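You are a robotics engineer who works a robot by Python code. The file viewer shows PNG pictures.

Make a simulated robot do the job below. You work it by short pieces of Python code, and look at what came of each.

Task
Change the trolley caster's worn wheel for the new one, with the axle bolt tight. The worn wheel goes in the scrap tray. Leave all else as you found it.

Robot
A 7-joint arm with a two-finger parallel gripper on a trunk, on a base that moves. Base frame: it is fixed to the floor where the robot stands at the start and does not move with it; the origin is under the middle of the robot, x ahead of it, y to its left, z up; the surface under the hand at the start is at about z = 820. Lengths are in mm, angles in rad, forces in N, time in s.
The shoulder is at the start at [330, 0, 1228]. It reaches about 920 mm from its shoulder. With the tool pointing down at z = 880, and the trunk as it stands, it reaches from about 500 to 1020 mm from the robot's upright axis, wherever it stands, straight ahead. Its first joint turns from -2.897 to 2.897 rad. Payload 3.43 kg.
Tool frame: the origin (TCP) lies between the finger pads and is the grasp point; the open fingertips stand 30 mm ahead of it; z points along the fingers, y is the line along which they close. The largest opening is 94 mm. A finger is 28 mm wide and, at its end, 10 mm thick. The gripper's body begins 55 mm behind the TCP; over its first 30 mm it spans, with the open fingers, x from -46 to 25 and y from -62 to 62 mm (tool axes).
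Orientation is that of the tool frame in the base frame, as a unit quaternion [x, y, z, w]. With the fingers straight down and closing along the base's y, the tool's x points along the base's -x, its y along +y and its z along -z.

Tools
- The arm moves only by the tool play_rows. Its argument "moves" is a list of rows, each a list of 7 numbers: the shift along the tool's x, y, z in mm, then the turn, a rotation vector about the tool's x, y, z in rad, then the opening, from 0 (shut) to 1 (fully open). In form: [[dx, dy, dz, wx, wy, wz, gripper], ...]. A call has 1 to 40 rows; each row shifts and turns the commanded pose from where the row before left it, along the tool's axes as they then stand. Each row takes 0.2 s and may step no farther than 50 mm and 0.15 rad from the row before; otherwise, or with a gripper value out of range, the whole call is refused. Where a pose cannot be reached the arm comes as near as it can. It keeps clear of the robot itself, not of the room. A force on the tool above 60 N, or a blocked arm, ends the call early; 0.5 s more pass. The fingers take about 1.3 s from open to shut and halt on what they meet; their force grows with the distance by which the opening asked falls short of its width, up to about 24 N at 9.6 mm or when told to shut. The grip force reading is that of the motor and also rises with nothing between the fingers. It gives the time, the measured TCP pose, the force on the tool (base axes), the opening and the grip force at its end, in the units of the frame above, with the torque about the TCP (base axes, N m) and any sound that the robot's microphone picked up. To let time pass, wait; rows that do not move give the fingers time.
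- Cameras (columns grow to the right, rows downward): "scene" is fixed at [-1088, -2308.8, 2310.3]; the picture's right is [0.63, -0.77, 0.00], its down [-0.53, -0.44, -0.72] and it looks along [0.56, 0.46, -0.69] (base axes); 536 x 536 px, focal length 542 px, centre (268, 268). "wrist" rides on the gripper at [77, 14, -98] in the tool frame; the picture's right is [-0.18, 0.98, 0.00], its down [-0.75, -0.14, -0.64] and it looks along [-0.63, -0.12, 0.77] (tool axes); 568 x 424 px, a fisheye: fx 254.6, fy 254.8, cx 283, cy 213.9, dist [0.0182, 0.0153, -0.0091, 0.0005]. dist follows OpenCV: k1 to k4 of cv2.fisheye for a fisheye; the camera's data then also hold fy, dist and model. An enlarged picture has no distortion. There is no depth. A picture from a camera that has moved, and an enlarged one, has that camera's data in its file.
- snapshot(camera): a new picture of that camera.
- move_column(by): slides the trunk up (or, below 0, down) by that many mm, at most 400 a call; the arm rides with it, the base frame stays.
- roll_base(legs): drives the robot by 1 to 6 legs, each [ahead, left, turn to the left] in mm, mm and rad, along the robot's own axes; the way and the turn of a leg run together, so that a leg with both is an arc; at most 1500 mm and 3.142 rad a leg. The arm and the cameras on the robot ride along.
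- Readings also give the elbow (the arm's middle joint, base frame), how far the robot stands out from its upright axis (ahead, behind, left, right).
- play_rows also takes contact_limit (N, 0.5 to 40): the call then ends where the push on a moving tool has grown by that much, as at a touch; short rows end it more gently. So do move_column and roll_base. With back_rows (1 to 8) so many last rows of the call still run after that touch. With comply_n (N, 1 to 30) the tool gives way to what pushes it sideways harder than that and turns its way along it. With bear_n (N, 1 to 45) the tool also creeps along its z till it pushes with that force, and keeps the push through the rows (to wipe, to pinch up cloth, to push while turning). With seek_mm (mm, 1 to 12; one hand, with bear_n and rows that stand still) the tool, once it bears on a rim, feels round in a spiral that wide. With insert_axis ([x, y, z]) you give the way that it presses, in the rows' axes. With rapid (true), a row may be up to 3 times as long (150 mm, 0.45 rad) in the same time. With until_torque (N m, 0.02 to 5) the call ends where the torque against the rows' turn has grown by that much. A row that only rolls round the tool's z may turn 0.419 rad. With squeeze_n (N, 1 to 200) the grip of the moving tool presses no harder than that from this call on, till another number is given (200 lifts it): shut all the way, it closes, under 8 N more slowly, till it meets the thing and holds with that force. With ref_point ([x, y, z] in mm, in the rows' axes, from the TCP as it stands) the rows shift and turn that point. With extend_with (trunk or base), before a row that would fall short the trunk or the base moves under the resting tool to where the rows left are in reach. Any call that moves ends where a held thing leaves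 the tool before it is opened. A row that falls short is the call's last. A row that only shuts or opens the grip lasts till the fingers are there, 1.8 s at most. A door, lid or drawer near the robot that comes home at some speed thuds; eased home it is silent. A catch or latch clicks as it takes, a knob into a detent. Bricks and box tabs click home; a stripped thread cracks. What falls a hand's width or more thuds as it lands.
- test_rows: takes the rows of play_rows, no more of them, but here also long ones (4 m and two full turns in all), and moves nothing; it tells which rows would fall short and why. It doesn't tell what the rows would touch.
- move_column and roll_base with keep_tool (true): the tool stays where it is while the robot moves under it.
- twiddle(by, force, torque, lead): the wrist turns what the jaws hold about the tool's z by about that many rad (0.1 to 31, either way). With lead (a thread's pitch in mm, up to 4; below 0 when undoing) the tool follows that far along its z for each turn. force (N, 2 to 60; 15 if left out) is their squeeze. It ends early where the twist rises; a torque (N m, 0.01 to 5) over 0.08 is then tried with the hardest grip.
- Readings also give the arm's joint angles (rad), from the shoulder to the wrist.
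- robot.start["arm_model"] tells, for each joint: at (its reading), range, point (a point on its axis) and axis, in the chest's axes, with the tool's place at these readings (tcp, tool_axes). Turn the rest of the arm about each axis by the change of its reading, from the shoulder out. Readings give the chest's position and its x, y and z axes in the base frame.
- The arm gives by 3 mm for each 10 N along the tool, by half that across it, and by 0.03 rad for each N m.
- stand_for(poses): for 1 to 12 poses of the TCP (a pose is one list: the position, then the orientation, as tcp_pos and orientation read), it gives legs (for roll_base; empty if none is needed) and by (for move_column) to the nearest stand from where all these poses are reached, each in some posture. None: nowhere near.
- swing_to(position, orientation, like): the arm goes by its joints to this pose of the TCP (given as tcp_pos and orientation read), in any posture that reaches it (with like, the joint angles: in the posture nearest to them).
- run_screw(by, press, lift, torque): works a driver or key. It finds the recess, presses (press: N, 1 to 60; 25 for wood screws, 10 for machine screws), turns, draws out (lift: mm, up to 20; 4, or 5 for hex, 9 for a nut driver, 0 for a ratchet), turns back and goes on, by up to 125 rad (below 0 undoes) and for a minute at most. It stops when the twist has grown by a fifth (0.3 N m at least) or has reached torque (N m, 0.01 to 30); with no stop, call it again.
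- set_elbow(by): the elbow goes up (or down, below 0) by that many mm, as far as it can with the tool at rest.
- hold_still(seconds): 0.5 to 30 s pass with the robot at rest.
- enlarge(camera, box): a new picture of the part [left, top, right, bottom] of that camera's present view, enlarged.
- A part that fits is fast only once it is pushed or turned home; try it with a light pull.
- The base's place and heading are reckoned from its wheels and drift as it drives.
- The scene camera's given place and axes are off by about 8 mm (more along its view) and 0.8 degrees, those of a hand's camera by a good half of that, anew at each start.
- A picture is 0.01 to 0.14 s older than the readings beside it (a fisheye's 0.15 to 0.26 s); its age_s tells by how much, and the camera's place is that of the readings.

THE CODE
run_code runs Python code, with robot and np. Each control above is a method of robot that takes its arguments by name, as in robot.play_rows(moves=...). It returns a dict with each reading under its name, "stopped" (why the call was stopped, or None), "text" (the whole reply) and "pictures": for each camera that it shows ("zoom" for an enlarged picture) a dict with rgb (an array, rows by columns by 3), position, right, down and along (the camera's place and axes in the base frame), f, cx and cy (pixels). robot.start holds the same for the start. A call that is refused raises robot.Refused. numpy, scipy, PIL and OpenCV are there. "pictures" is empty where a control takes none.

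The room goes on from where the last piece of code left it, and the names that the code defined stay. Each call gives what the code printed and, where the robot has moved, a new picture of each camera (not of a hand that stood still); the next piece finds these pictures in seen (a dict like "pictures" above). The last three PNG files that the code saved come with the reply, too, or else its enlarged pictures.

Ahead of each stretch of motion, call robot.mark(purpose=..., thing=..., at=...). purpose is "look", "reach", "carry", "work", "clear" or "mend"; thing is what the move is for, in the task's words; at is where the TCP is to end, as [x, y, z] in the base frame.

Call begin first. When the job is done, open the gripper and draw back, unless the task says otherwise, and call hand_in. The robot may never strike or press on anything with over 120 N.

Request:
begin()

```text
The code runs in /workdir/runs/start0.
clock: 0.0
tcp_pos: [655.2, -26.9, 1134.9]
orientation: [0.0, 1.0, 0.0, 0.001]
ft_force: [0.4, -0.5, -0.2]
ft_torque: [0.0, 0.02, -0.01]
gripper_width: 94.0
grasp_force: 0.1
joint angles: [-0.878, 1.438, 1.133, 2.145, -1.702, -2.011, -1.267]
elbow: [591.7, 264.2, 1196.4]
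trunk travel left (down, up): [-423.0, 187.0]
robot x, y, heading: [-0.9, 0.7, -0.004]
stands out: [764.0, 450.0, 342.0, 290.0]
chest position: [330.0, 0.2, 1227.4]
chest axes: [[1.0, 0.0, -0.0002], [0.0, 1.0, -0.0001], [0.0002, 0.0001, 1.0]]
at 0 s; pictures: scene, wrist
```

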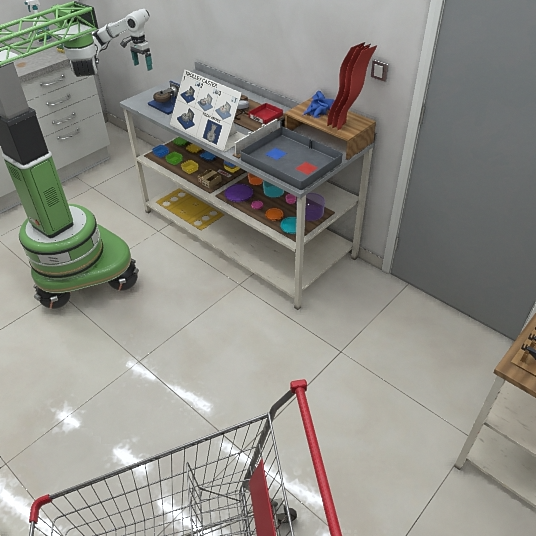

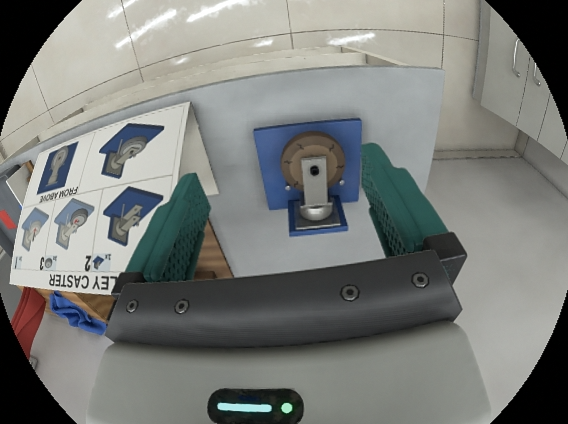

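```python
from PIL import Image
print(robot.start.keys())
print(robot.start['arm_model'])
for k,p in robot.start['pictures'].items():
    print(k,{a:(b if a!='rgb' else b.shape) for a,b in p.items()})
r=robot.enlarge(camera='scene',box=[130,50,310,180])
Image.fromarray(r['pictures']['zoom']['rgb']).save('a.png')
print(r['text'])
r=robot.enlarge(camera='wrist',box=[10,90,210,300])
Image.fromarray(r['pictures']['zoom']['rgb']).rotate(180).save('b.png')
r=robot.enlarge(camera='wrist',box=[240,105,380,245])
Image.fromarray(r['pictures']['zoom']['rgb']).save('c.png')
print(r['text'])
```

```text
dict_keys(['stopped', 'text', 'clock', 'tcp_pos', 'orientation', 'ft_force', 'ft_torque', 'gripper_width', 'grasp_force', 'joint angles', 'elbow', 'trunk travel left (down, up)', 'robot x, y, heading', 'stands out', 'chest position', 'chest axes', 'pictures', 'arm_model'])
{'at': [-0.87738, 1.4385, 1.13185, 2.14553, -1.70187, -2.00992, -1.26781], 'range': [[-2.86234, 2.86234], [-1.15192, 2.16421], [-2.56563, 2.56563], [0.03491, 2.56563], [-2.86234, 2.86234], [-2.00713, 2.00713], [-3.00197, 3.00197]], 'point': [[-0.3, -0.1, 100.3], [-0.2, -0.1, 0.3], [70.3, 84.8, -14.4], [262.3, 262.7, -32.8], [325.6, 184.8, 16.4], [324.3, -27.7, 111.6], [324.3, -27.7, 41.6]], 'axis': [[0.0002, 0.0001, -1.0], [0.7691, -0.6391, 0.0001], [0.6336, 0.7624, -0.1317], [0.2507, -0.3634, -0.8973], [0.2699, -0.8639, 0.4253], [-0.9545, -0.2983, -0.0002], [0.0002, 0.0, -1.0]], 'slides': [False, False, False, False, False, False, False], 'tcp': [324.3, -27.7, -93.4], 'tool_axes': [[-1.0, 0.0001, -0.0002], [0.0001, 1.0, 0.0], [0.0002, 0.0, -1.0]]}
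scene {'position': array([-1088. , -2308.8,  2310.3]), 'right': array([ 0.6349, -0.7726,  0.    ]), 'down': array([-0.5324, -0.4375, -0.7247]), 'along': array([ 0.5599,  0.4601, -0.6891]), 'f': 541.5, 'cx': 268.0, 'cy': 268.0, 'age_s': 0.038, 'rgb': (536, 536, 3)}
wrist {'position': array([ 576.9,  -11.6, 1232.3]), 'right': array([1.852e-01, 9.827e-01, 4.000e-04]), 'down': array([ 0.7543, -0.1424,  0.6409]), 'along': array([ 0.6299, -0.1184, -0.7676]), 'f': 254.6, 'cx': 283.0, 'cy': 213.9, 'fy': 254.8, 'dist': array([ 0.0182,  0.0153, -0.0091,  0.0005]), 'model': 'fisheye', 'age_s': 0.221, 'rgb': (424, 568, 3)}
2.98 times; it has an f, cx and cy of its own
3.68 times; it has an f, cx and cy of its own
at 0 s; pictures: a.png, b.png, c.png
```

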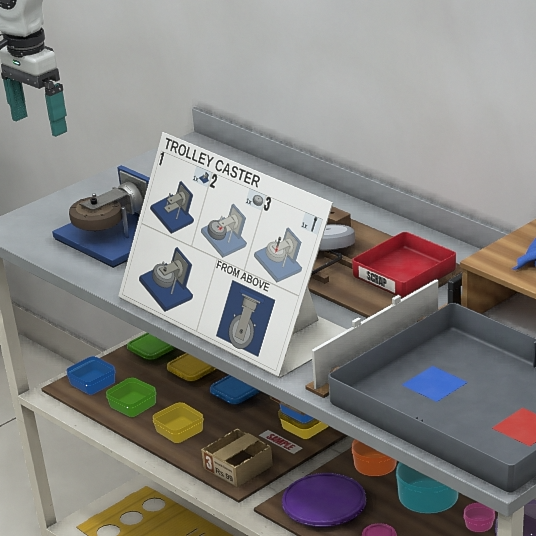

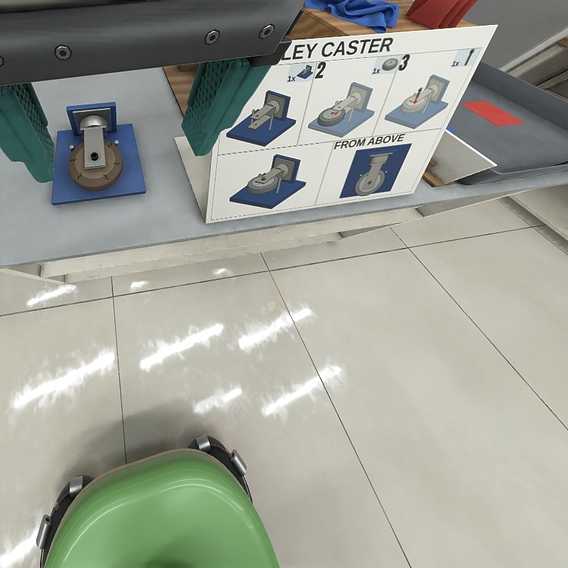

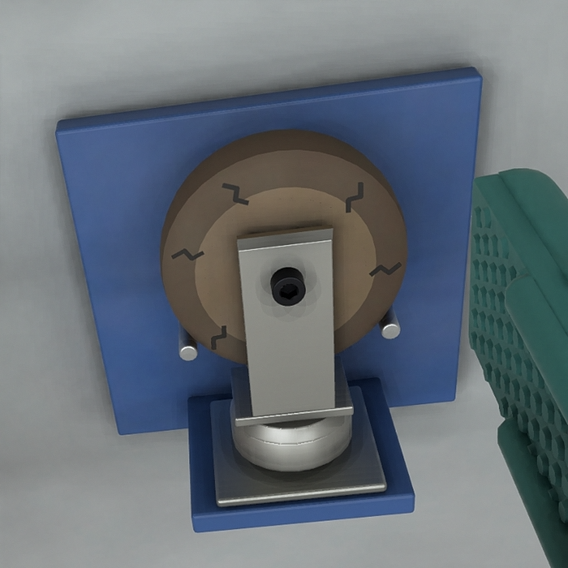

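```python
def zoom(cam,box,name=None,rot=0,scale=1):
    r=robot.enlarge(camera=cam,box=box)
    p=r['pictures']['zoom']
    if name:
        im=Image.fromarray(p['rgb'])
        if rot: im=im.rotate(rot)
        if scale!=1: im=im.resize((int(im.width*scale),int(im.height*scale)),Image.LANCZOS)
        im.save(name)
    return p
zs1=zoom('scene',[165,65,245,155],'a.png',scale=1.6)
zs2=zoom('scene',[215,85,305,165],'b.png',scale=1.6)
zw1=zoom('wrist',[20,150,150,280],'c.png',rot=180,scale=1.6)
for p in (zs1,zs2,zw1): print({a:(b if a!='rgb' else b.shape) for a,b in p.items()})
```

```text
{'position': array([-1088. , -2308.8,  2310.3]), 'right': array([ 0.6349, -0.7726,  0.    ]), 'down': array([-0.5324, -0.4375, -0.7247]), 'along': array([ 0.5599,  0.4601, -0.6891]), 'f': 3225.0, 'cx': 643.2, 'cy': 1209.0, 'age_s': 0.038, 'rgb': (536, 536, 3)}
{'position': array([-1088. , -2308.8,  2310.3]), 'right': array([ 0.6349, -0.7726,  0.    ]), 'down': array([-0.5324, -0.4375, -0.7247]), 'along': array([ 0.5599,  0.4601, -0.6891]), 'f': 3225.0, 'cx': 315.6, 'cy': 1119.6, 'age_s': 0.038, 'rgb': (536, 536, 3)}
{'position': array([ 576.9,  -11.6, 1232.3]), 'right': array([1.852e-01, 9.827e-01, 4.000e-04]), 'down': array([ 0.7543, -0.1424,  0.6409]), 'along': array([ 0.6299, -0.1184, -0.7676]), 'f': 530.5, 'cx': 870.9, 'cy': 279.9, 'age_s': 0.221, 'rgb': (568, 568, 3)}
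at 0 s; pictures: a.png, b.png, c.png
```

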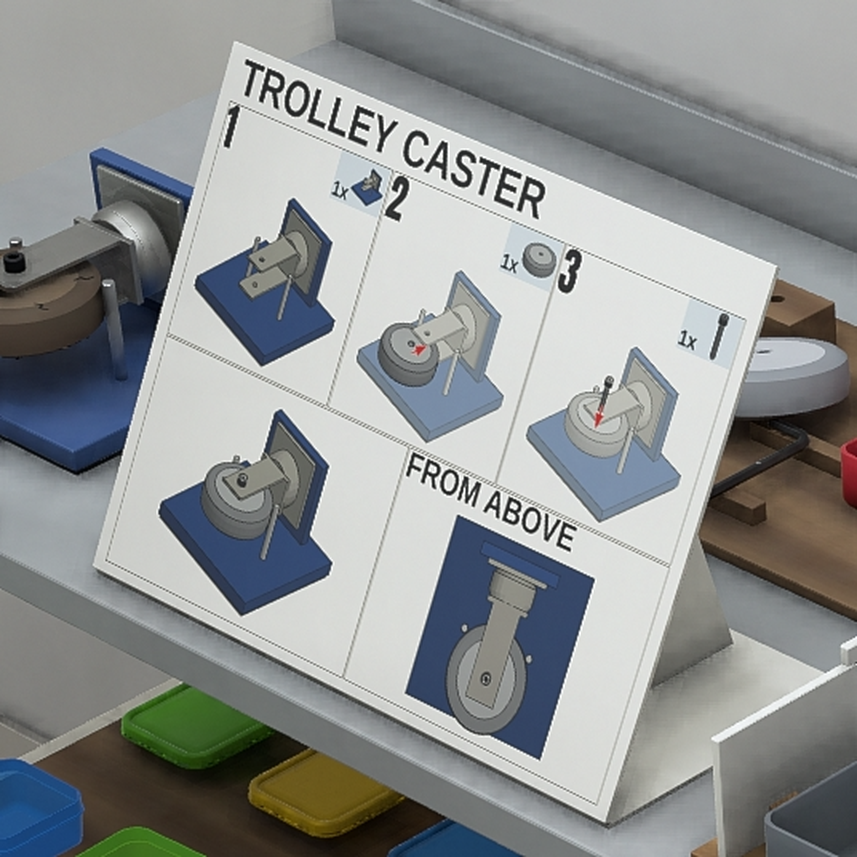

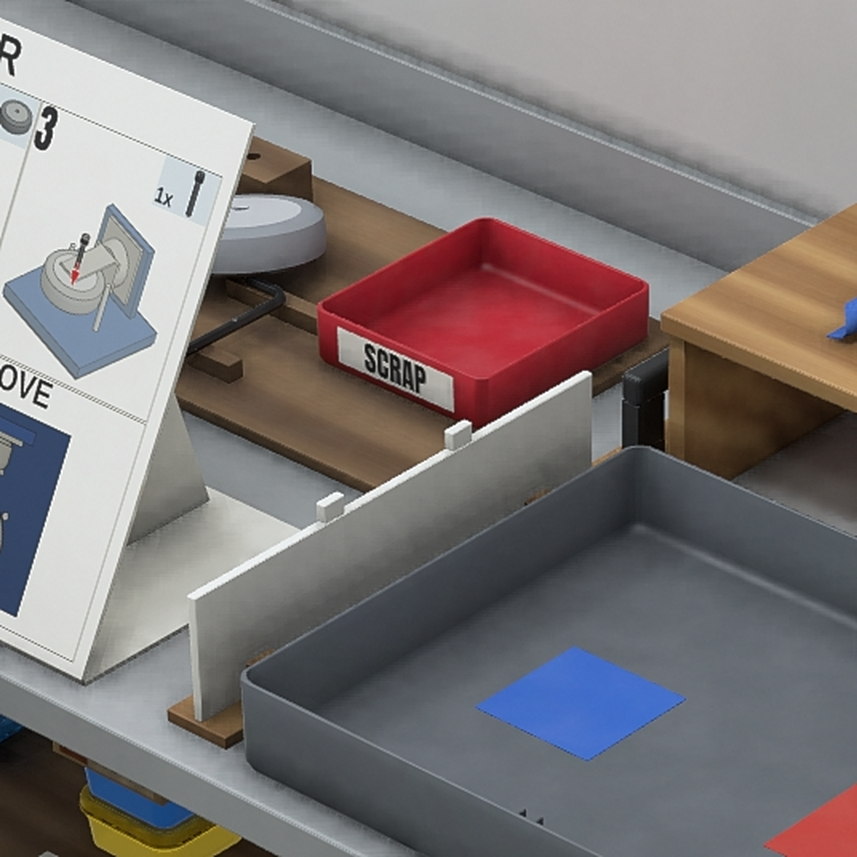

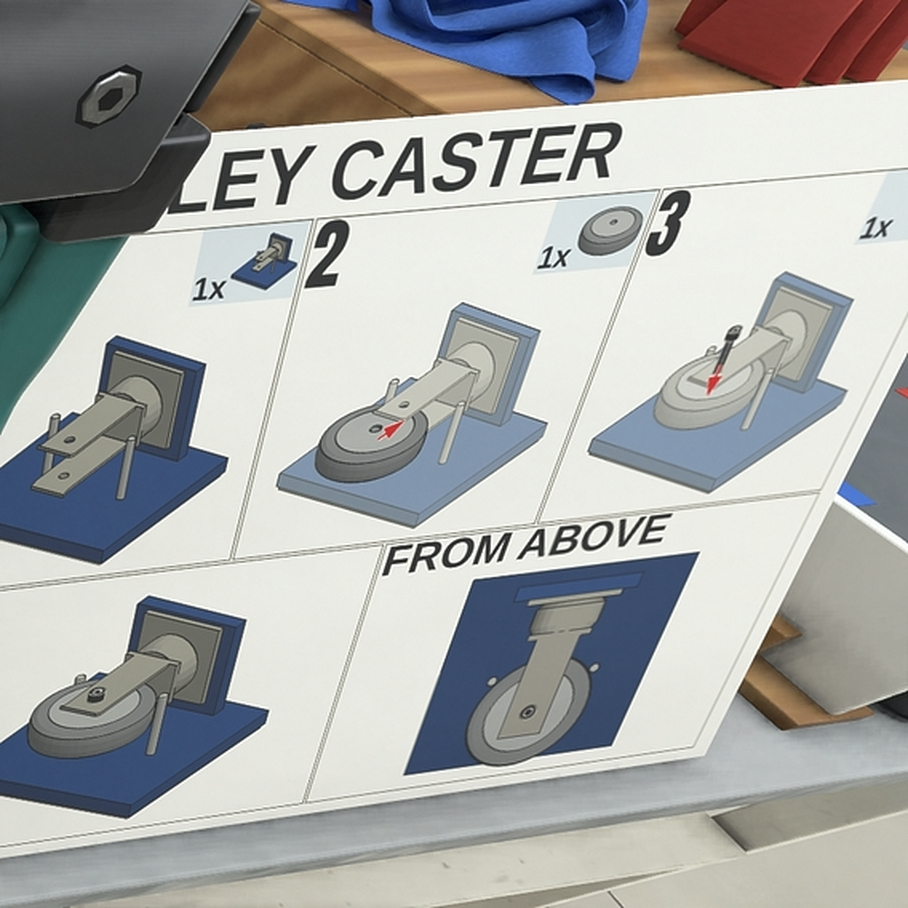

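```python
import cv2
from scipy.spatial.transform import Rotation as Rot
np.set_printoptions(precision=3,suppress=True,linewidth=160)
def ray(p,u,v):
    if p.get('model')=='fisheye':
        K=np.array([[p['f'],0,p['cx']],[0,p['fy'],p['cy']],[0,0,1.]])
        xy=cv2.fisheye.undistortPoints(np.array([[[u,v]]],float),K,np.array(p['dist'],float))[0,0]
    else:
        xy=[(u-p['cx'])/p['f'],(v-p['cy'])/p['f']]
    d=xy[0]*np.array(p['right'])+xy[1]*np.array(p['down'])+np.array(p['along'])
    return np.array(p['position'],float),d/np.linalg.norm(d)
def onz(p,u,v,z):
    o,d=ray(p,u,v); return o+d*(z-o[2])/d[2]
def proj(p,X):
    X=np.array(X,float)-p['position']
    x,y,z=X@p['right'],X@p['down'],X@p['along']
    if p.get('model')=='fisheye':
        r=np.hypot(x,y); th=np.arctan2(r,z); k=p['dist']
        td=th*(1+k[0]*th**2+k[1]*th**4+k[2]*th**6+k[3]*th**8)
        return np.array([p['cx']+p['f']*td*x/r,p['cy']+p['fy']*td*y/r])
    return np.array([p['cx']+p['f']*x/z,p['cy']+p['f']*y/z])
def tri(*obs):
    A=np.zeros((3,3));b=np.zeros(3);R=[]
    for p,u,v in obs:
        o,d=ray(p,u,v);M=np.eye(3)-np.outer(d,d);A+=M;b+=M@o;R.append((o,M))
    X=np.linalg.solve(A,b)
    return X,[round(float(np.linalg.norm(M@(X-o))),2) for o,M in R]
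zs0=zoom('scene',[143,80,193,130],'a.png',scale=1.6)
zw0=zoom('wrist',[250,110,375,240],'b.png',scale=1.6)
zs3=zoom('scene',[220,85,270,135],'c.png',scale=1.6)
W0=robot.start['pictures']['wrist'];S0=robot.start['pictures']['scene']
for p in (zs0,zw0,zs3): print({a:(b if a!='rgb' else b.shape) for a,b in p.items()})
```

```text
{'position': array([-1088. , -2308.8,  2310.3]), 'right': array([ 0.635, -0.773,  0.   ]), 'down': array([-0.532, -0.438, -0.725]), 'along': array([ 0.56 ,  0.46 , -0.689]), 'f': 5805.0, 'cx': 1340.0, 'cy': 2015.4, 'age_s': 0.038, 'rgb': (536, 536, 3)}
{'position': array([ 576.9,  -11.6, 1232.3]), 'right': array([0.185, 0.983, 0.   ]), 'down': array([ 0.754, -0.142,  0.641]), 'along': array([ 0.63 , -0.118, -0.768]), 'f': 1019.8, 'cx': 150.7, 'cy': 458.5, 'age_s': 0.221, 'rgb': (568, 568, 3)}
{'position': array([-1088. , -2308.8,  2310.3]), 'right': array([ 0.635, -0.773,  0.   ]), 'down': array([-0.532, -0.438, -0.725]), 'along': array([ 0.56 ,  0.46 , -0.689]), 'f': 5805.0, 'cx': 514.6, 'cy': 1961.8, 'age_s': 0.038, 'rgb': (536, 536, 3)}
at 0 s; pictures: a.png, b.png, c.png
```

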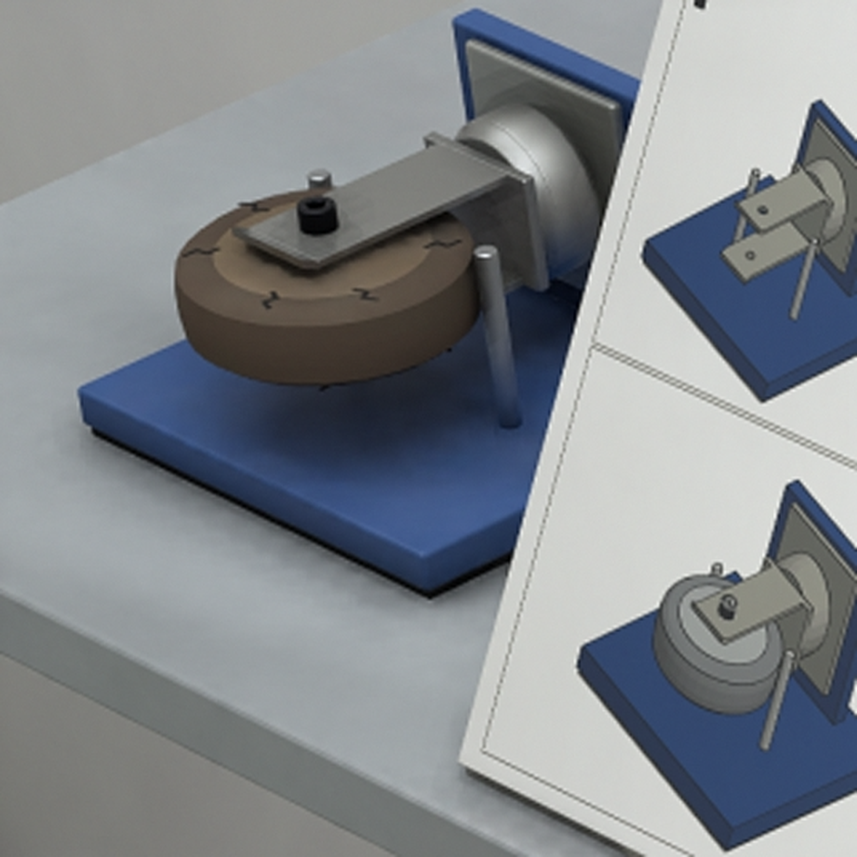

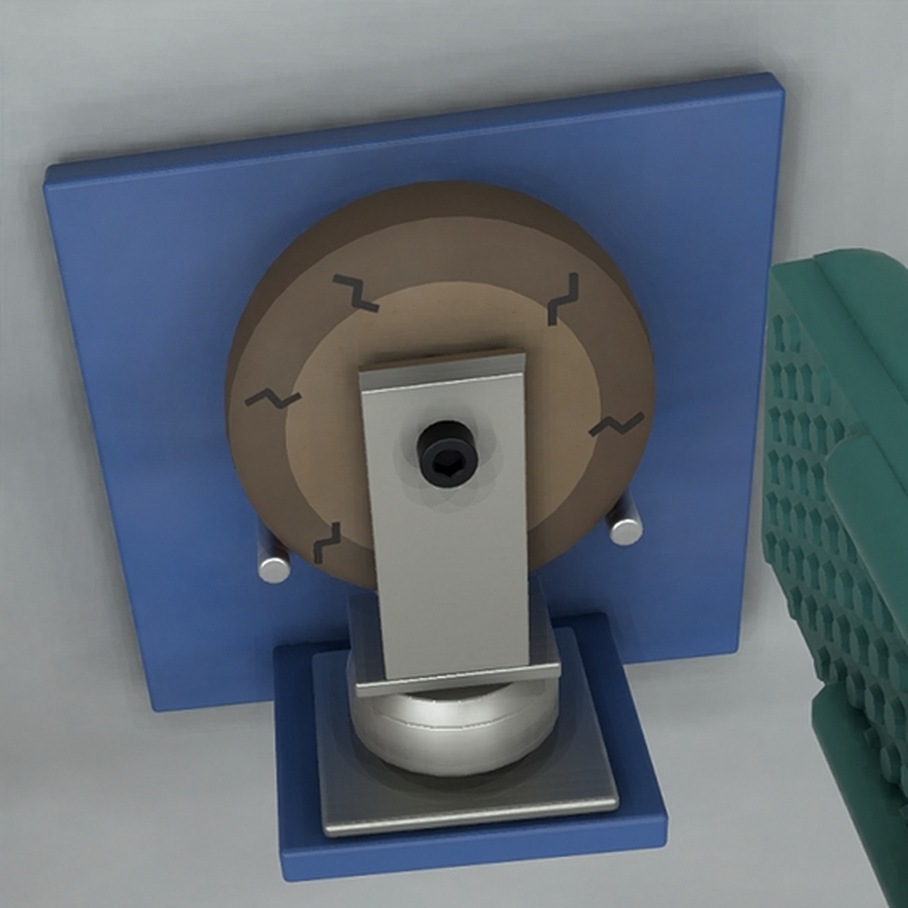

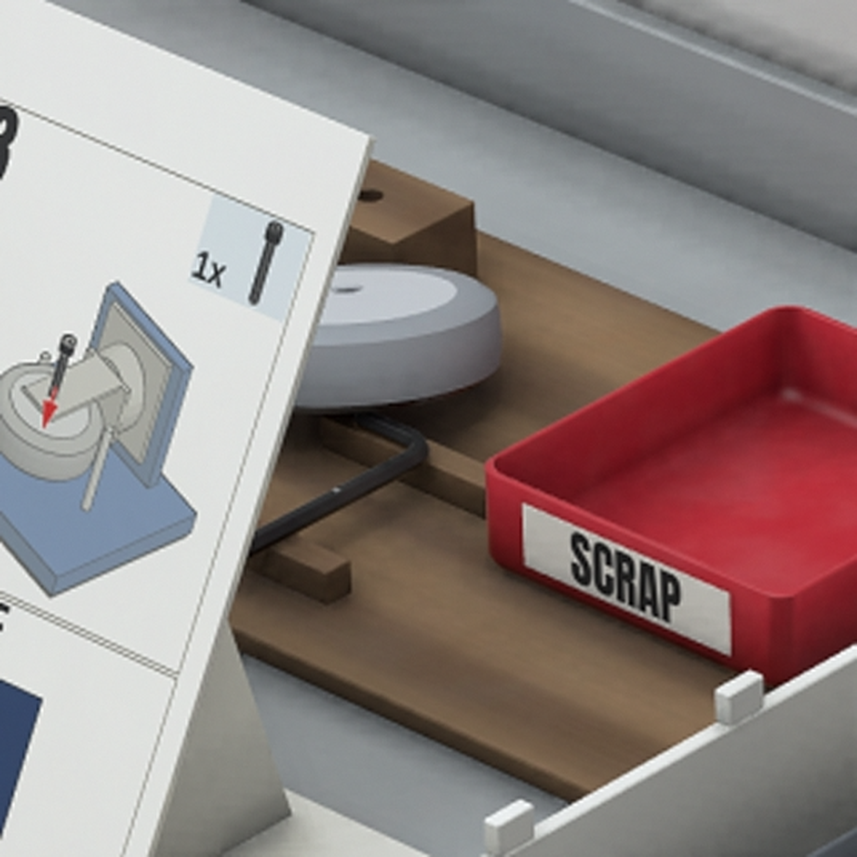

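```python
s=1/1.6
pairs={'bolt':((317,205),(448,461)),'pinR':((486,251),(274,569)),'pinL':((319,177),(625,530)),
'baseFR':((425,557),(45,187)),'baseFL':((80,390),(784,92)),'forkFR':((315,262),(362,393)),'forkFL':((233,230),(524,373)),'uprL':((455,18),(666,815))}
for k,(a,b) in pairs.items():
    print(k,tri((zs0,a[0]*s,a[1]*s),(zw0,b[0]*s,b[1]*s)))
zs4=zoom('scene',[120,30,170,80],'a.png',scale=1.6)
for d in (47,-47,57,-57):
    print(d,proj(zs4,[655.2,-26.9+d,1134.9-30])*1.6)
zs5=zoom('scene',[110,50,390,240],'b.png',scale=1.6)
```

```text
bolt (array([767.514,  -2.24 , 922.684]), [3.61, 3.61])
pinR (array([799.301, -45.998, 907.486]), [4.19, 4.19])
pinL (array([802.503,  37.507, 907.716]), [3.27, 3.27])
baseFR (array([721.084, -88.232, 844.359]), [4.17, 4.17])
baseFL (array([729.074,  87.599, 845.421]), [2.54, 2.54])
forkFR (array([751.244, -18.282, 914.489]), [2.79, 2.79])
forkFL (array([749.791,  17.068, 916.566]), [0.85, 0.85])
uprL (array([871.483,  40.47 , 936.034]), [4.61, 4.61])
47 [303.677 618.278]
-47 [507.519 700.169]
57 [282.352 609.711]
-57 [529.57  709.028]
at 0 s; pictures: a.png, b.png
```

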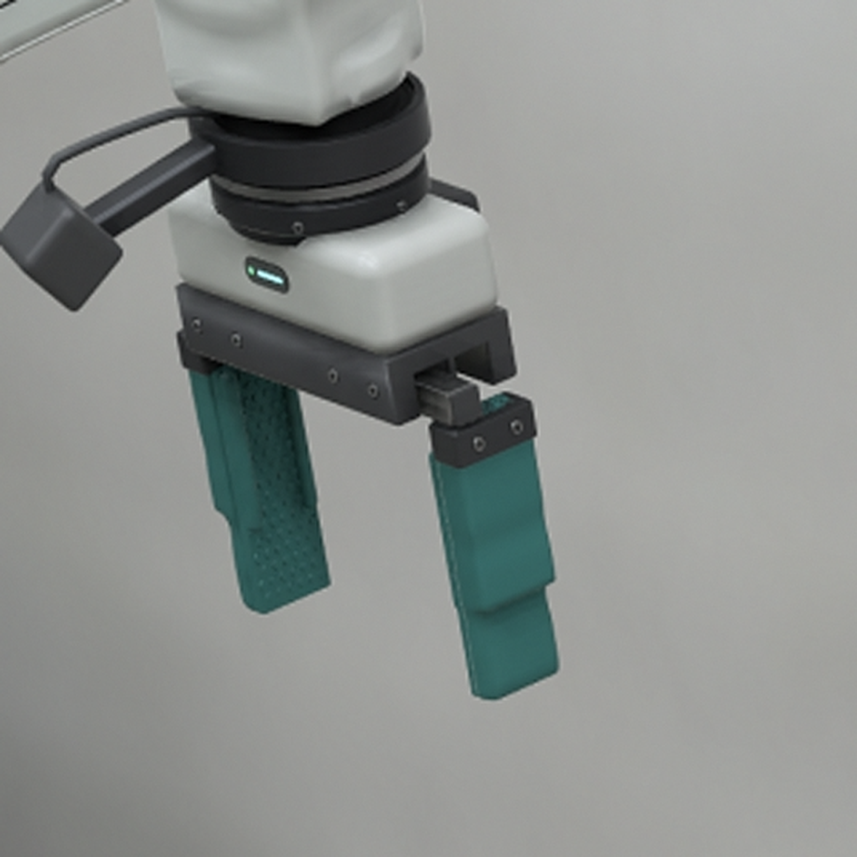

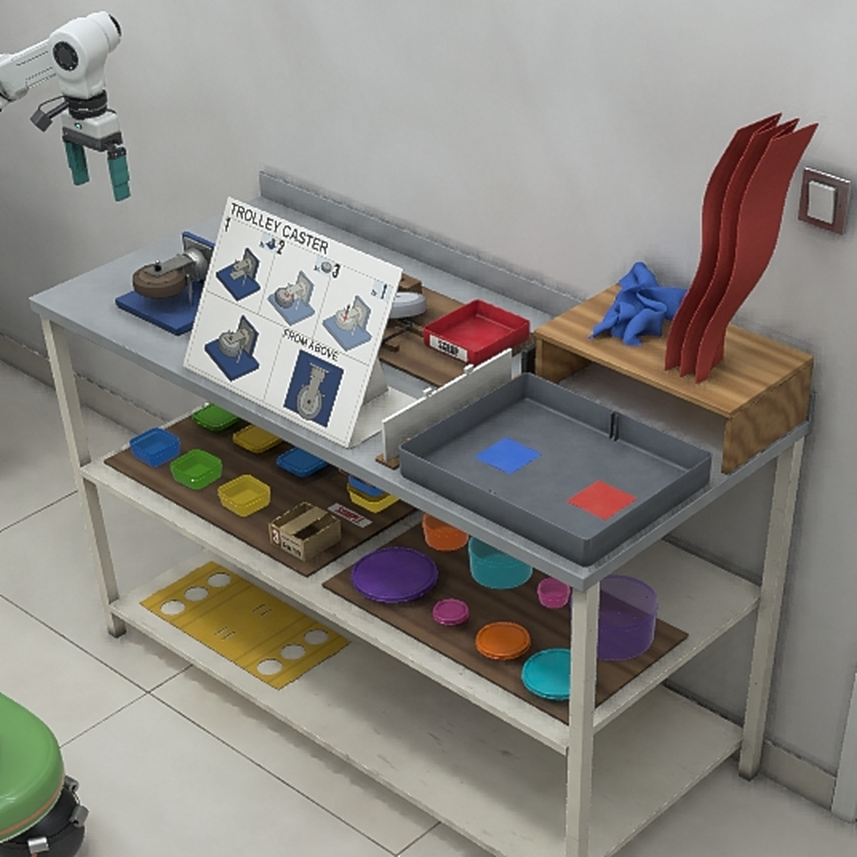

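```python
def fixS(p):
    q=dict(p); q['cx']=p['cx']-4/9288*p['f']; q['cy']=p['cy']-22/9288*p['f']; return q
for k,(a,b) in pairs.items():
    print(k,tri((fixS(zs0),a[0]*s,a[1]*s),(zw0,b[0]*s,b[1]*s)))
z1=fixS(zs1);z3=fixS(zs3);z2=fixS(zs2);z5=fixS(zs5)
print('card BL',onz(z1,95*s,567*s,822),'BR',onz(z1,607*s,820*s,822))
print('card TR',tri((z1,777*s,267*s),(W0,10,286)))
print('card BL tri',tri((z1,95*s,567*s),(W0,190,102)))
print('table corners',onz(z5,30*s,298*s,820),onz(z5,585*s,578*s,820),onz(z5,812*s,420*s,820))
for z in (830,845,860,880):
    print(z,'key bend',onz(z3,420*s,447*s,z),'key long',onz(z3,255*s,540*s,z),'wheel c',onz(z3,347*s,289*s,z),'block hole',onz(z3,371*s,195*s,z))
for z in (830,870):
    print(z,'tray',[onz(z2,u*s,v*s,z) for u,v in ((318,302),(485,215),(650,280),(483,381))])
print(onz(z2,322*s,360*s,830),onz(z2,648*s,340*s,830))
```

```text
bolt (array([770.421,  -1.38 , 914.812]), [1.92, 1.92])
pinR (array([801.83 , -45.999, 900.325]), [2.21, 2.21])
pinL (array([806.257,  39.305, 899.255]), [1.48, 1.48])
baseFR (array([722.452, -88.978, 836.993]), [2.82, 2.82])
baseFL (array([732.274,  90.484, 835.551]), [1.86, 1.86])
forkFR (array([753.754, -17.798, 906.745]), [1.2, 1.2])
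forkFL (array([752.784,  18.367, 908.255]), [0.63, 0.63])
uprL (array([875.473,  42.041, 928.534]), [2.18, 2.18])
card BL [ 657.786 -176.68   822.   ] BR [ 644.453 -591.763  822.   ]
card TR (array([ 777.268, -608.335, 1091.946]), [1.21, 1.21])
card BL tri (array([ 649.335, -182.228,  825.824]), [3.26, 3.26])
table corners [653.438 246.23  820.   ] [  602.061 -1120.024   820.   ] [ 1218.077 -1145.689   820.   ]
830 key bend [1023.054 -402.683  830.   ] key long [ 941.285 -402.68   830.   ] wheel c [1091.46  -309.814  830.   ] block hole [1148.689 -270.214  830.   ]
845 key bend [1001.662 -421.997  845.   ] key long [ 920.723 -421.995  845.   ] wheel c [1069.375 -330.07   845.   ] block hole [1126.025 -290.871  845.   ]
860 key bend [ 980.271 -441.312  860.   ] key long [ 900.16 -441.31  860.  ] wheel c [1047.291 -350.326  860.   ] block hole [1103.36  -311.528  860.   ]
880 key bend [ 951.749 -467.065  880.   ] key long [ 872.742 -467.063  880.   ] wheel c [1017.844 -377.334  880.   ] block hole [1073.141 -339.071  880.   ]
830 tray [array([1031.378, -424.772,  830.   ]), array([1179.648, -431.322,  830.   ]), array([1178.445, -560.605,  830.   ]), array([1020.16 , -561.539,  830.   ])]
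870 tray [array([ 974.109, -475.682,  870.   ]), array([1118.373, -482.054,  870.   ]), array([1117.202, -607.844,  870.   ]), array([ 963.194, -608.753,  870.   ])]
[ 979.531 -472.779  830.   ] [1119.66 -605.41  830.  ]
at 0 s; pictures: none, as the robot has not moved
```

```python
zb=fixS(zoom('scene',[0,130,320,330],'a.png',scale=1.6))
zc=fixS(zoom('scene',[0,0,180,180],'b.png',scale=1.6))
print(zb)
```

```text
{'position': array([-1088. , -2308.8,  2310.3]), 'right': array([ 0.635, -0.773,  0.   ]), 'down': array([-0.532, -0.438, -0.725]), 'along': array([ 0.56 ,  0.46 , -0.689]), 'f': 907.0, 'cx': 448.50938845822566, 'cy': 329.4516365202412, 'age_s': 0.038, 'rgb': array([[[116, 117, 117],
        [115, 116, 115],
        [114, 115, 114],
        ...,
        [179, 179, 179],
        [179, 179, 179],
        [178, 178, 179]],

       [[114, 116, 115],
        [115, 116, 114],
        [114, 115, 113],
        ...,
        [179, 178, 179],
        [179, 179, 180],
        [178, 178, 179]],

       [[114, 116, 114],
        [114, 116, 114],
        [115, 116, 115],
        ...,
        [179, 178, 179],
        [179, 179, 179],
        [178, 178, 179]],

       ...,

       [[196, 192, 184],
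        [197, 193, 185],
        [195, 192, 184],
        ...,
        [199, 199, 192],
        [198, 197, 190],
        [199, 198, 190]],

       [[196, 193, 185],
        [195, 192, 184],
        [196, 192, 184],
        ...,
        [199, 199, 192],
        [199, 199, 192],
        [199, 198, 191]],

       [[197, 193, 185],
        [195, 191, 183],
        [196, 193, 184],
        ...,
        [199, 200, 192],
        [199, 200, 192],
        [199, 199, 192]]], shape=(536, 536, 3), dtype=uint8)}
at 0 s; pictures: a.png, b.png
```

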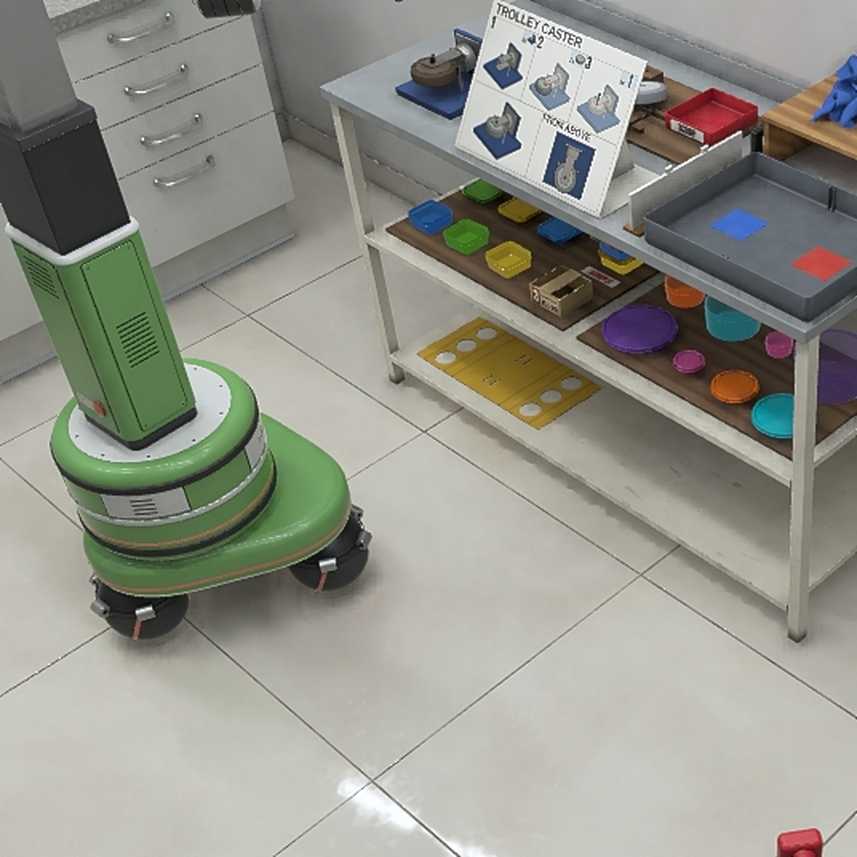

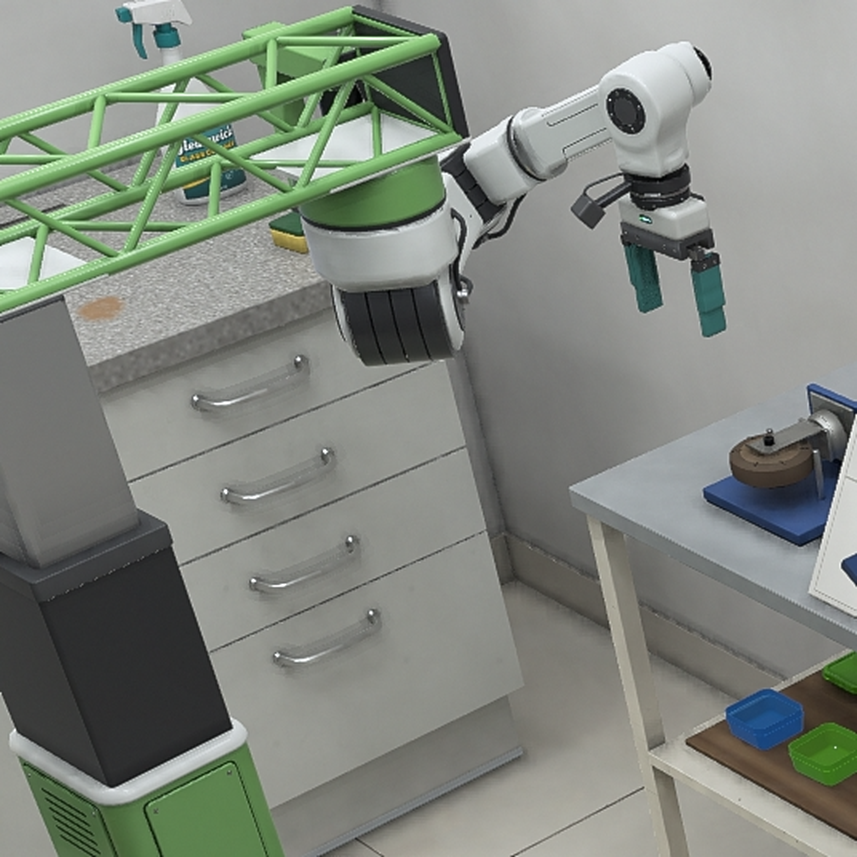

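```python
print('front wheel',onz(zb,330*s,555*s,75),'edge',onz(zb,368*s,540*s,100),'leg',onz(zb,797*s,640*s,0),onz(zb,395*s,382*s,0))
AM=robot.start['arm_model']
q0=np.array(AM['at']);PT=np.array(AM['point']);AX=np.array(AM['axis']);AX/=np.linalg.norm(AX,axis=1)[:,None];RG=np.array(AM['range'])
TCP0=np.array(AM['tcp']);R0=np.array(AM['tool_axes']).T
def fk(q,chest=np.zeros(3),Rc=np.eye(3)):
    R=np.eye(3);t=np.zeros(3);pts=[];axs=[]
    for i in range(7):
        pts.append(R@PT[i]+t);axs.append(R@AX[i])
        Ri=Rot.from_rotvec(AX[i]*(q[i]-q0[i])).as_matrix()
        t=t+R@(PT[i]-Ri@PT[i]);R=R@Ri
    return chest+Rc@(R@TCP0+t),Rc@R@R0,chest+np.array(pts)@Rc.T,np.array(axs)@Rc.T
def ik(p,R,q,chest,Rc=np.eye(3),it=80,marg=0.02):
    q=np.array(q,float)
    for _ in range(it):
        x,Rx,pts,axs=fk(q,chest,Rc)
        e=np.r_[(p-x)/300,Rot.from_matrix(R@Rx.T).as_rotvec()]
        if np.linalg.norm(e)<1e-4:break
        J=np.vstack([np.cross(axs,x-pts).T/300,axs.T])
        w=np.ones(7)
        for _2 in range(3):
            Jw=J*w
            dq=w*(Jw.T@np.linalg.solve(Jw@Jw.T+1e-3*np.eye(6),e))
            m=np.abs(dq).max()
            if m>0.3:dq*=0.3/m
            bad=((q+dq<RG[:,0]+marg)&(dq<0))|((q+dq>RG[:,1]-marg)&(dq>0))
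            if not (bad&(w>0)).any():break
            w[bad]=0
        q=np.clip(q+dq,RG[:,0]+marg,RG[:,1]-marg)
    return q,np.linalg.norm(e)
def frame(z,y=None,x=None):
    z=np.array(z,float);z/=np.linalg.norm(z)
    if y is not None:
        y=np.array(y,float);y-=z*(y@z);y/=np.linalg.norm(y);x=np.cross(y,z)
    else:
        x=np.array(x,float);x-=z*(x@z);x/=np.linalg.norm(x);y=np.cross(z,x)
    return np.array([x,y,z]).T
RD=frame([0,0,-1],y=[0,1,0])
def Rz(a):return Rot.from_rotvec([0,0,a]).as_matrix()
def Rx(a):return Rot.from_rotvec([a,0,0]).as_matrix()
def Ry(a):return Rot.from_rotvec([0,a,0]).as_matrix()
print(fk(q0*0)[2],fk(q0*0)[0],fk(q0*0)[3])
rng=np.random.default_rng(0)
def sols(p,R,chest,n=30,Rc=np.eye(3)):
    out=[]
    for i in range(n):
        q,e=ik(np.array(p,float),R,q0 if i==0 else rng.uniform(RG[:,0],RG[:,1]),np.array(chest,float),Rc)
        if e<1e-3: out.append(q)
    return out
ch=np.array([480,-250,1400.])
for nm,p,R in [('key',[950,-420,860],RD),('tray',[1040,-540,900],RD),('bolt',[770,0,935],RD),('look',[880,-330,1150],RD),
  ('wheelH',[735,0,885],frame([1,0,0],y=[0,0,1])),('new',[1030,-325,870],frame([0,-1,0],y=[0,0,1]))]:
    q,e=ik(np.array(p,float),R,q0,ch)
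    print(nm,round(e,4),q,fk(q,ch)[2][3])
```

```text
front wheel [ 120.523 -216.468   75.   ] edge [ 190.197 -267.506  100.   ] leg [  626.497 -1119.335     0.   ] [680.413 222.471   0.   ]
[[  -0.3     -0.1    100.3  ]
 [  -0.237   -0.158    0.3  ]
 [  -0.252   -0.108 -111.03 ]
 [  37.317   -0.099 -370.721]
 [  -0.169   -0.131 -476.034]
 [  -0.039  -64.734 -699.747]
 [  -0.035  -64.746 -769.747]] [  -0.046  -64.743 -904.747] [[ 0.  0. -1.]
 [ 0. -1. -0.]
 [ 0.  0. -1.]
 [ 0. -1. -0.]
 [ 0.  0. -1.]
 [ 0. -1. -0.]
 [ 0.  0. -1.]]
key 0.0 [-0.411  0.896  1.562  1.147 -0.939 -1.317 -0.816] [ 760.551 -168.528 1168.83 ]
tray 0.0 [ 0.222  1.091  1.281  0.311 -1.148 -1.2   -0.542] [ 797.709 -358.658 1238.449]
bolt 0.0 [-1.808  0.964  1.786  1.768 -0.933 -1.511 -0.048] [ 444.999   50.29  1181.977]
look 0.0 [-0.77   1.23   1.416  1.926 -1.296 -1.826 -1.094] [ 757.97   -31.817 1281.826]
wheelH 0.1434 [-2.322  0.81   2.543  1.527  2.56  -0.671 -1.548] [ 326.31   -54.831 1122.03 ]
new 0.1775 [-0.272  0.633  0.134  0.581  1.563  1.717  0.369] [ 721.522 -187.763 1123.287]
at 0 s; pictures: none, as the robot has not moved
```

```python
def seg_pts(pts,x):
    P=[]
    chain=[pts[1],pts[2],pts[3],pts[4],pts[5]]
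    for a,b in zip(chain[:-1],chain[1:]):
        for t in np.linspace(0,1,5):P.append(a+(b-a)*t)
    return np.array(P)
CARD=np.array([[655+(785-655)*t+(-13)*u,-180-420*u,822+270*t] for t in np.linspace(0,1,8) for u in np.linspace(0,1,12)])
def clear(q,ch):
    x,R,pts,ax=fk(q,ch);P=seg_pts(pts,x)
    return np.min(np.linalg.norm(P[:,None]-CARD[None],axis=2))
poses=[('key',[950,-420,870],RD),('tray',[1040,-500,930],frame([0.2,-0.7,-0.7],x=[1,0,0])),('bolt',[770,0,935],RD),('block',[1090,-325,900],RD),
  ('wheelH',[720,0,885],frame([1,0,0],y=[0,0,1])),('wheelH2',[630,0,885],frame([1,0,0],y=[0,0,1])),('wheelH-',[720,0,885],frame([1,0,0],y=[0,0,-1])),('new',[1030,-310,870],frame([0,-1,0],y=[0,0,1])),('new-',[1030,-310,870],frame([0,-1,0],y=[0,0,-1]))]
for bx,by,cz in [(200,-150,1350),(200,-250,1350),(250,-200,1350)]:
    ch=np.array([330+bx,by,cz]);print(bx,by,cz)
    for nm,p,R in poses:
        S=sols(p,R,ch,n=12)
        if S:
            c=[clear(q,ch) for q in S];i=np.argmax(c)
            print('  ',nm,len(S),round(c[i]),S[i],fk(S[i],ch)[2][3])
        else: print('  ',nm,'none')
```

```text
200 -150 1350
   key 6 173 [ 0.077  1.562  2.485  1.283 -1.913 -0.704 -1.205] [ 897.661 -201.569 1317.518]
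   tray 9 214 [ 0.068  1.638  2.505  1.257 -0.834  0.169  0.704] [ 899.605 -197.683 1345.239]
   bolt 5 187 [-2.033  0.724  1.814  2.188 -0.741 -1.88  -0.128] [ 455.834   80.086 1066.305]
   block 7 258 [-0.008  1.644  2.506  1.345  1.169  0.699  2.031] [ 902.176 -169.448 1347.516]
   wheelH 4 237 [ 0.284 -0.943 -0.561  1.863  0.11   0.603  1.034] [ 264.984  -51.969 1106.725]
   wheelH2 8 299 [ 1.495 -1.132  0.244  1.582 -1.498  1.782  2.037] [ 496.464  168.649 1159.671]
   wheelH- 5 237 [ 0.574 -1.023 -0.487  1.749 -0.436  0.711 -1.66 ] [ 287.822   27.281 1128.793]
   new 8 134 [-0.524  0.815  1.471  0.727  0.462  1.29   0.504] [ 784.402  -45.989 1098.516]
   new- 11 136 [ 2.678 -0.942 -0.753  0.74   2.627 -1.292  1.046] [ 795.202  -46.069 1110.006]
200 -250 1350
   key 9 167 [-0.147  1.649  2.546  1.872  1.866  0.625  1.305] [ 901.173 -216.563 1348.315]
   tray 10 215 [-0.138  1.673  2.544  1.382 -0.905  0.253  0.907] [ 901.398 -219.902 1357.344]
   bolt 9 187 [-1.868  1.241  1.932  1.957 -1.122 -1.382 -0.193] [ 461.791   91.799 1217.633]
   block 11 260 [-0.2    1.682  2.534  1.465  1.237  0.644  2.102] [ 898.761 -197.161 1360.912]
   wheelH 5 237 [ 0.571 -1.005 -0.746  1.648 -0.138  0.721  1.062] [ 292.417  -67.522 1128.046]
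   wheelH2 5 299 [-2.592  1.154  2.534  1.572 -0.289  0.948  1.176] [ 262.261  -61.166 1171.764]
   wheelH- 5 237 [-2.349  1.107  2.532  1.562 -0.567  0.851 -1.767] [ 321.735   -8.53  1156.672]
   new 6 53 [-0.59   0.74   1.05   0.62   0.878  1.575  0.418] [ 767.282 -130.358 1088.917]
   new- 2 48 [-0.052  0.989 -2.536  0.677  1.127 -1.955  1.184] [ 821.447 -213.641 1120.815]
250 -200 1350
   key 10 173 [ 0.002  1.624  2.526  1.538 -1.709 -0.621 -1.441] [ 951.868 -222.343 1339.501]
   tray 11 221 [-0.188  1.591  2.343  1.516 -0.87   0.005  0.988] [ 949.719 -157.033 1331.522]
   bolt 7 187 [-2.106  1.04   1.938  2.178 -0.936 -1.606 -0.162] [ 450.314   87.158 1150.695]
   block 9 274 [-0.197  1.692  2.491  1.662  1.489  0.647  1.778] [ 948.925 -149.536 1365.712]
   wheelH 6 237 [-2.792  1.037  2.508  1.756  0.01   0.758  1.028] [ 301.652  -75.091 1135.467]
   wheelH2 1 215 [ 2.115  0.444  2.481  1.462 -1.78  -1.75  -2.684] [ 491.451 -301.495 1002.434]
   wheelH- 6 237 [ 0.516 -1.097 -0.56   1.691 -0.29   0.813 -1.873] [ 315.002  -26.999 1152.809]
   new 4 145 [-0.576  1.079  2.278  0.822 -0.371  1.305  0.876] [ 859.952  -52.257 1153.536]
   new- 8 154 [ 2.586 -1.13  -0.407  1.095  2.343 -1.303  1.317] [ 860.189  -43.445 1160.991]
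at 0 s; pictures: none, as the robot has not moved
```

```python
ST={}
def upd(r,show=True):
    ST['r']=r
    ST['p']=np.array(r['tcp_pos'],float);ST['R']=Rot.from_quat(r['orientation']).as_matrix()
    ST['q']=np.array(r['joint angles']);ST['ch']=np.array(r['chest position']);ST['Rc']=np.array(r['chest axes']).T
    if show: print(r['text'])
    return r
robot.mark(purpose='reach',thing='hex key',at=[875,-197,1265])
r=upd(robot.move_column(by=130),False)
r=upd(robot.roll_base(legs=[[220,-170,0]]))
```

```text
clock: 4.4
tcp_pos: [875.5, -198.8, 1263.0]
orientation: [-0.001, 1.0, 0.0, 0.0]
ft_force: [-0.5, 0.5, -0.1]
ft_torque: [0.05, 0.01, 0.01]
gripper_width: 94.0
grasp_force: 0.0
joint angles: [-0.874, 1.44, 1.127, 2.143, -1.705, -2.014, -1.271]
elbow: [813.1, 94.5, 1322.9]
trunk travel left (down, up): [-551.0, 59.0]
robot x, y, heading: [225.4, -172.0, -0.001]
stands out: [765.0, 449.0, 340.0, 309.0]
chest position: [550.9, -171.2, 1356.9]
chest axes: [[1.0, 0.002, -0.0007], [-0.002, 1.0, 0.0003], [0.0007, -0.0003, 1.0]]
at 4 s; pictures: scene, wrist
```

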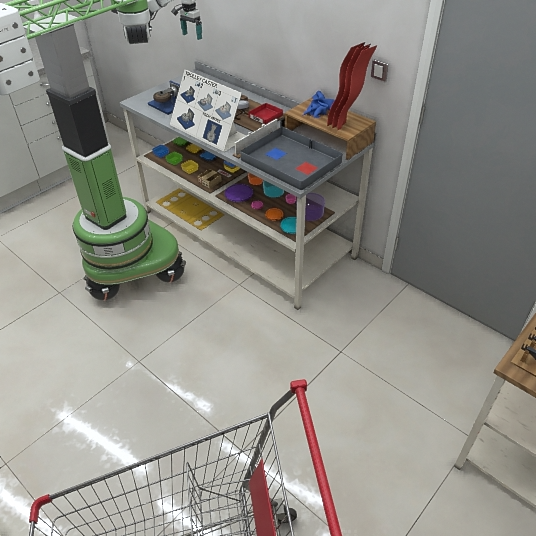

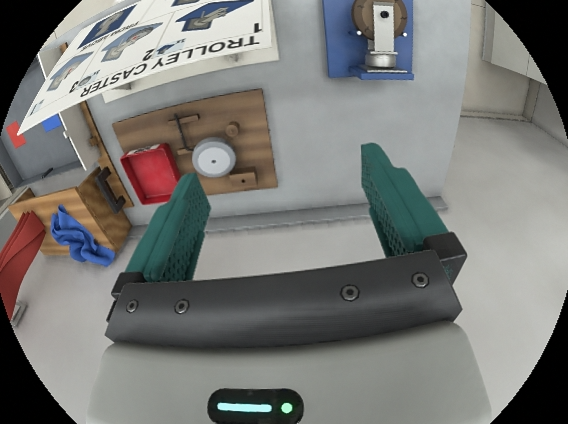

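```python
W1=seen['wrist']
zA=zoom('wrist',[110,70,290,220],'a.png',scale=1.6)
zB=zoom('wrist',[165,100,265,200],'b.png',scale=1.6)
zC=zoom('wrist',[320,0,420,100],'c.png',scale=1.6)
```

```text
at 4 s; pictures: a.png, b.png, c.png
```

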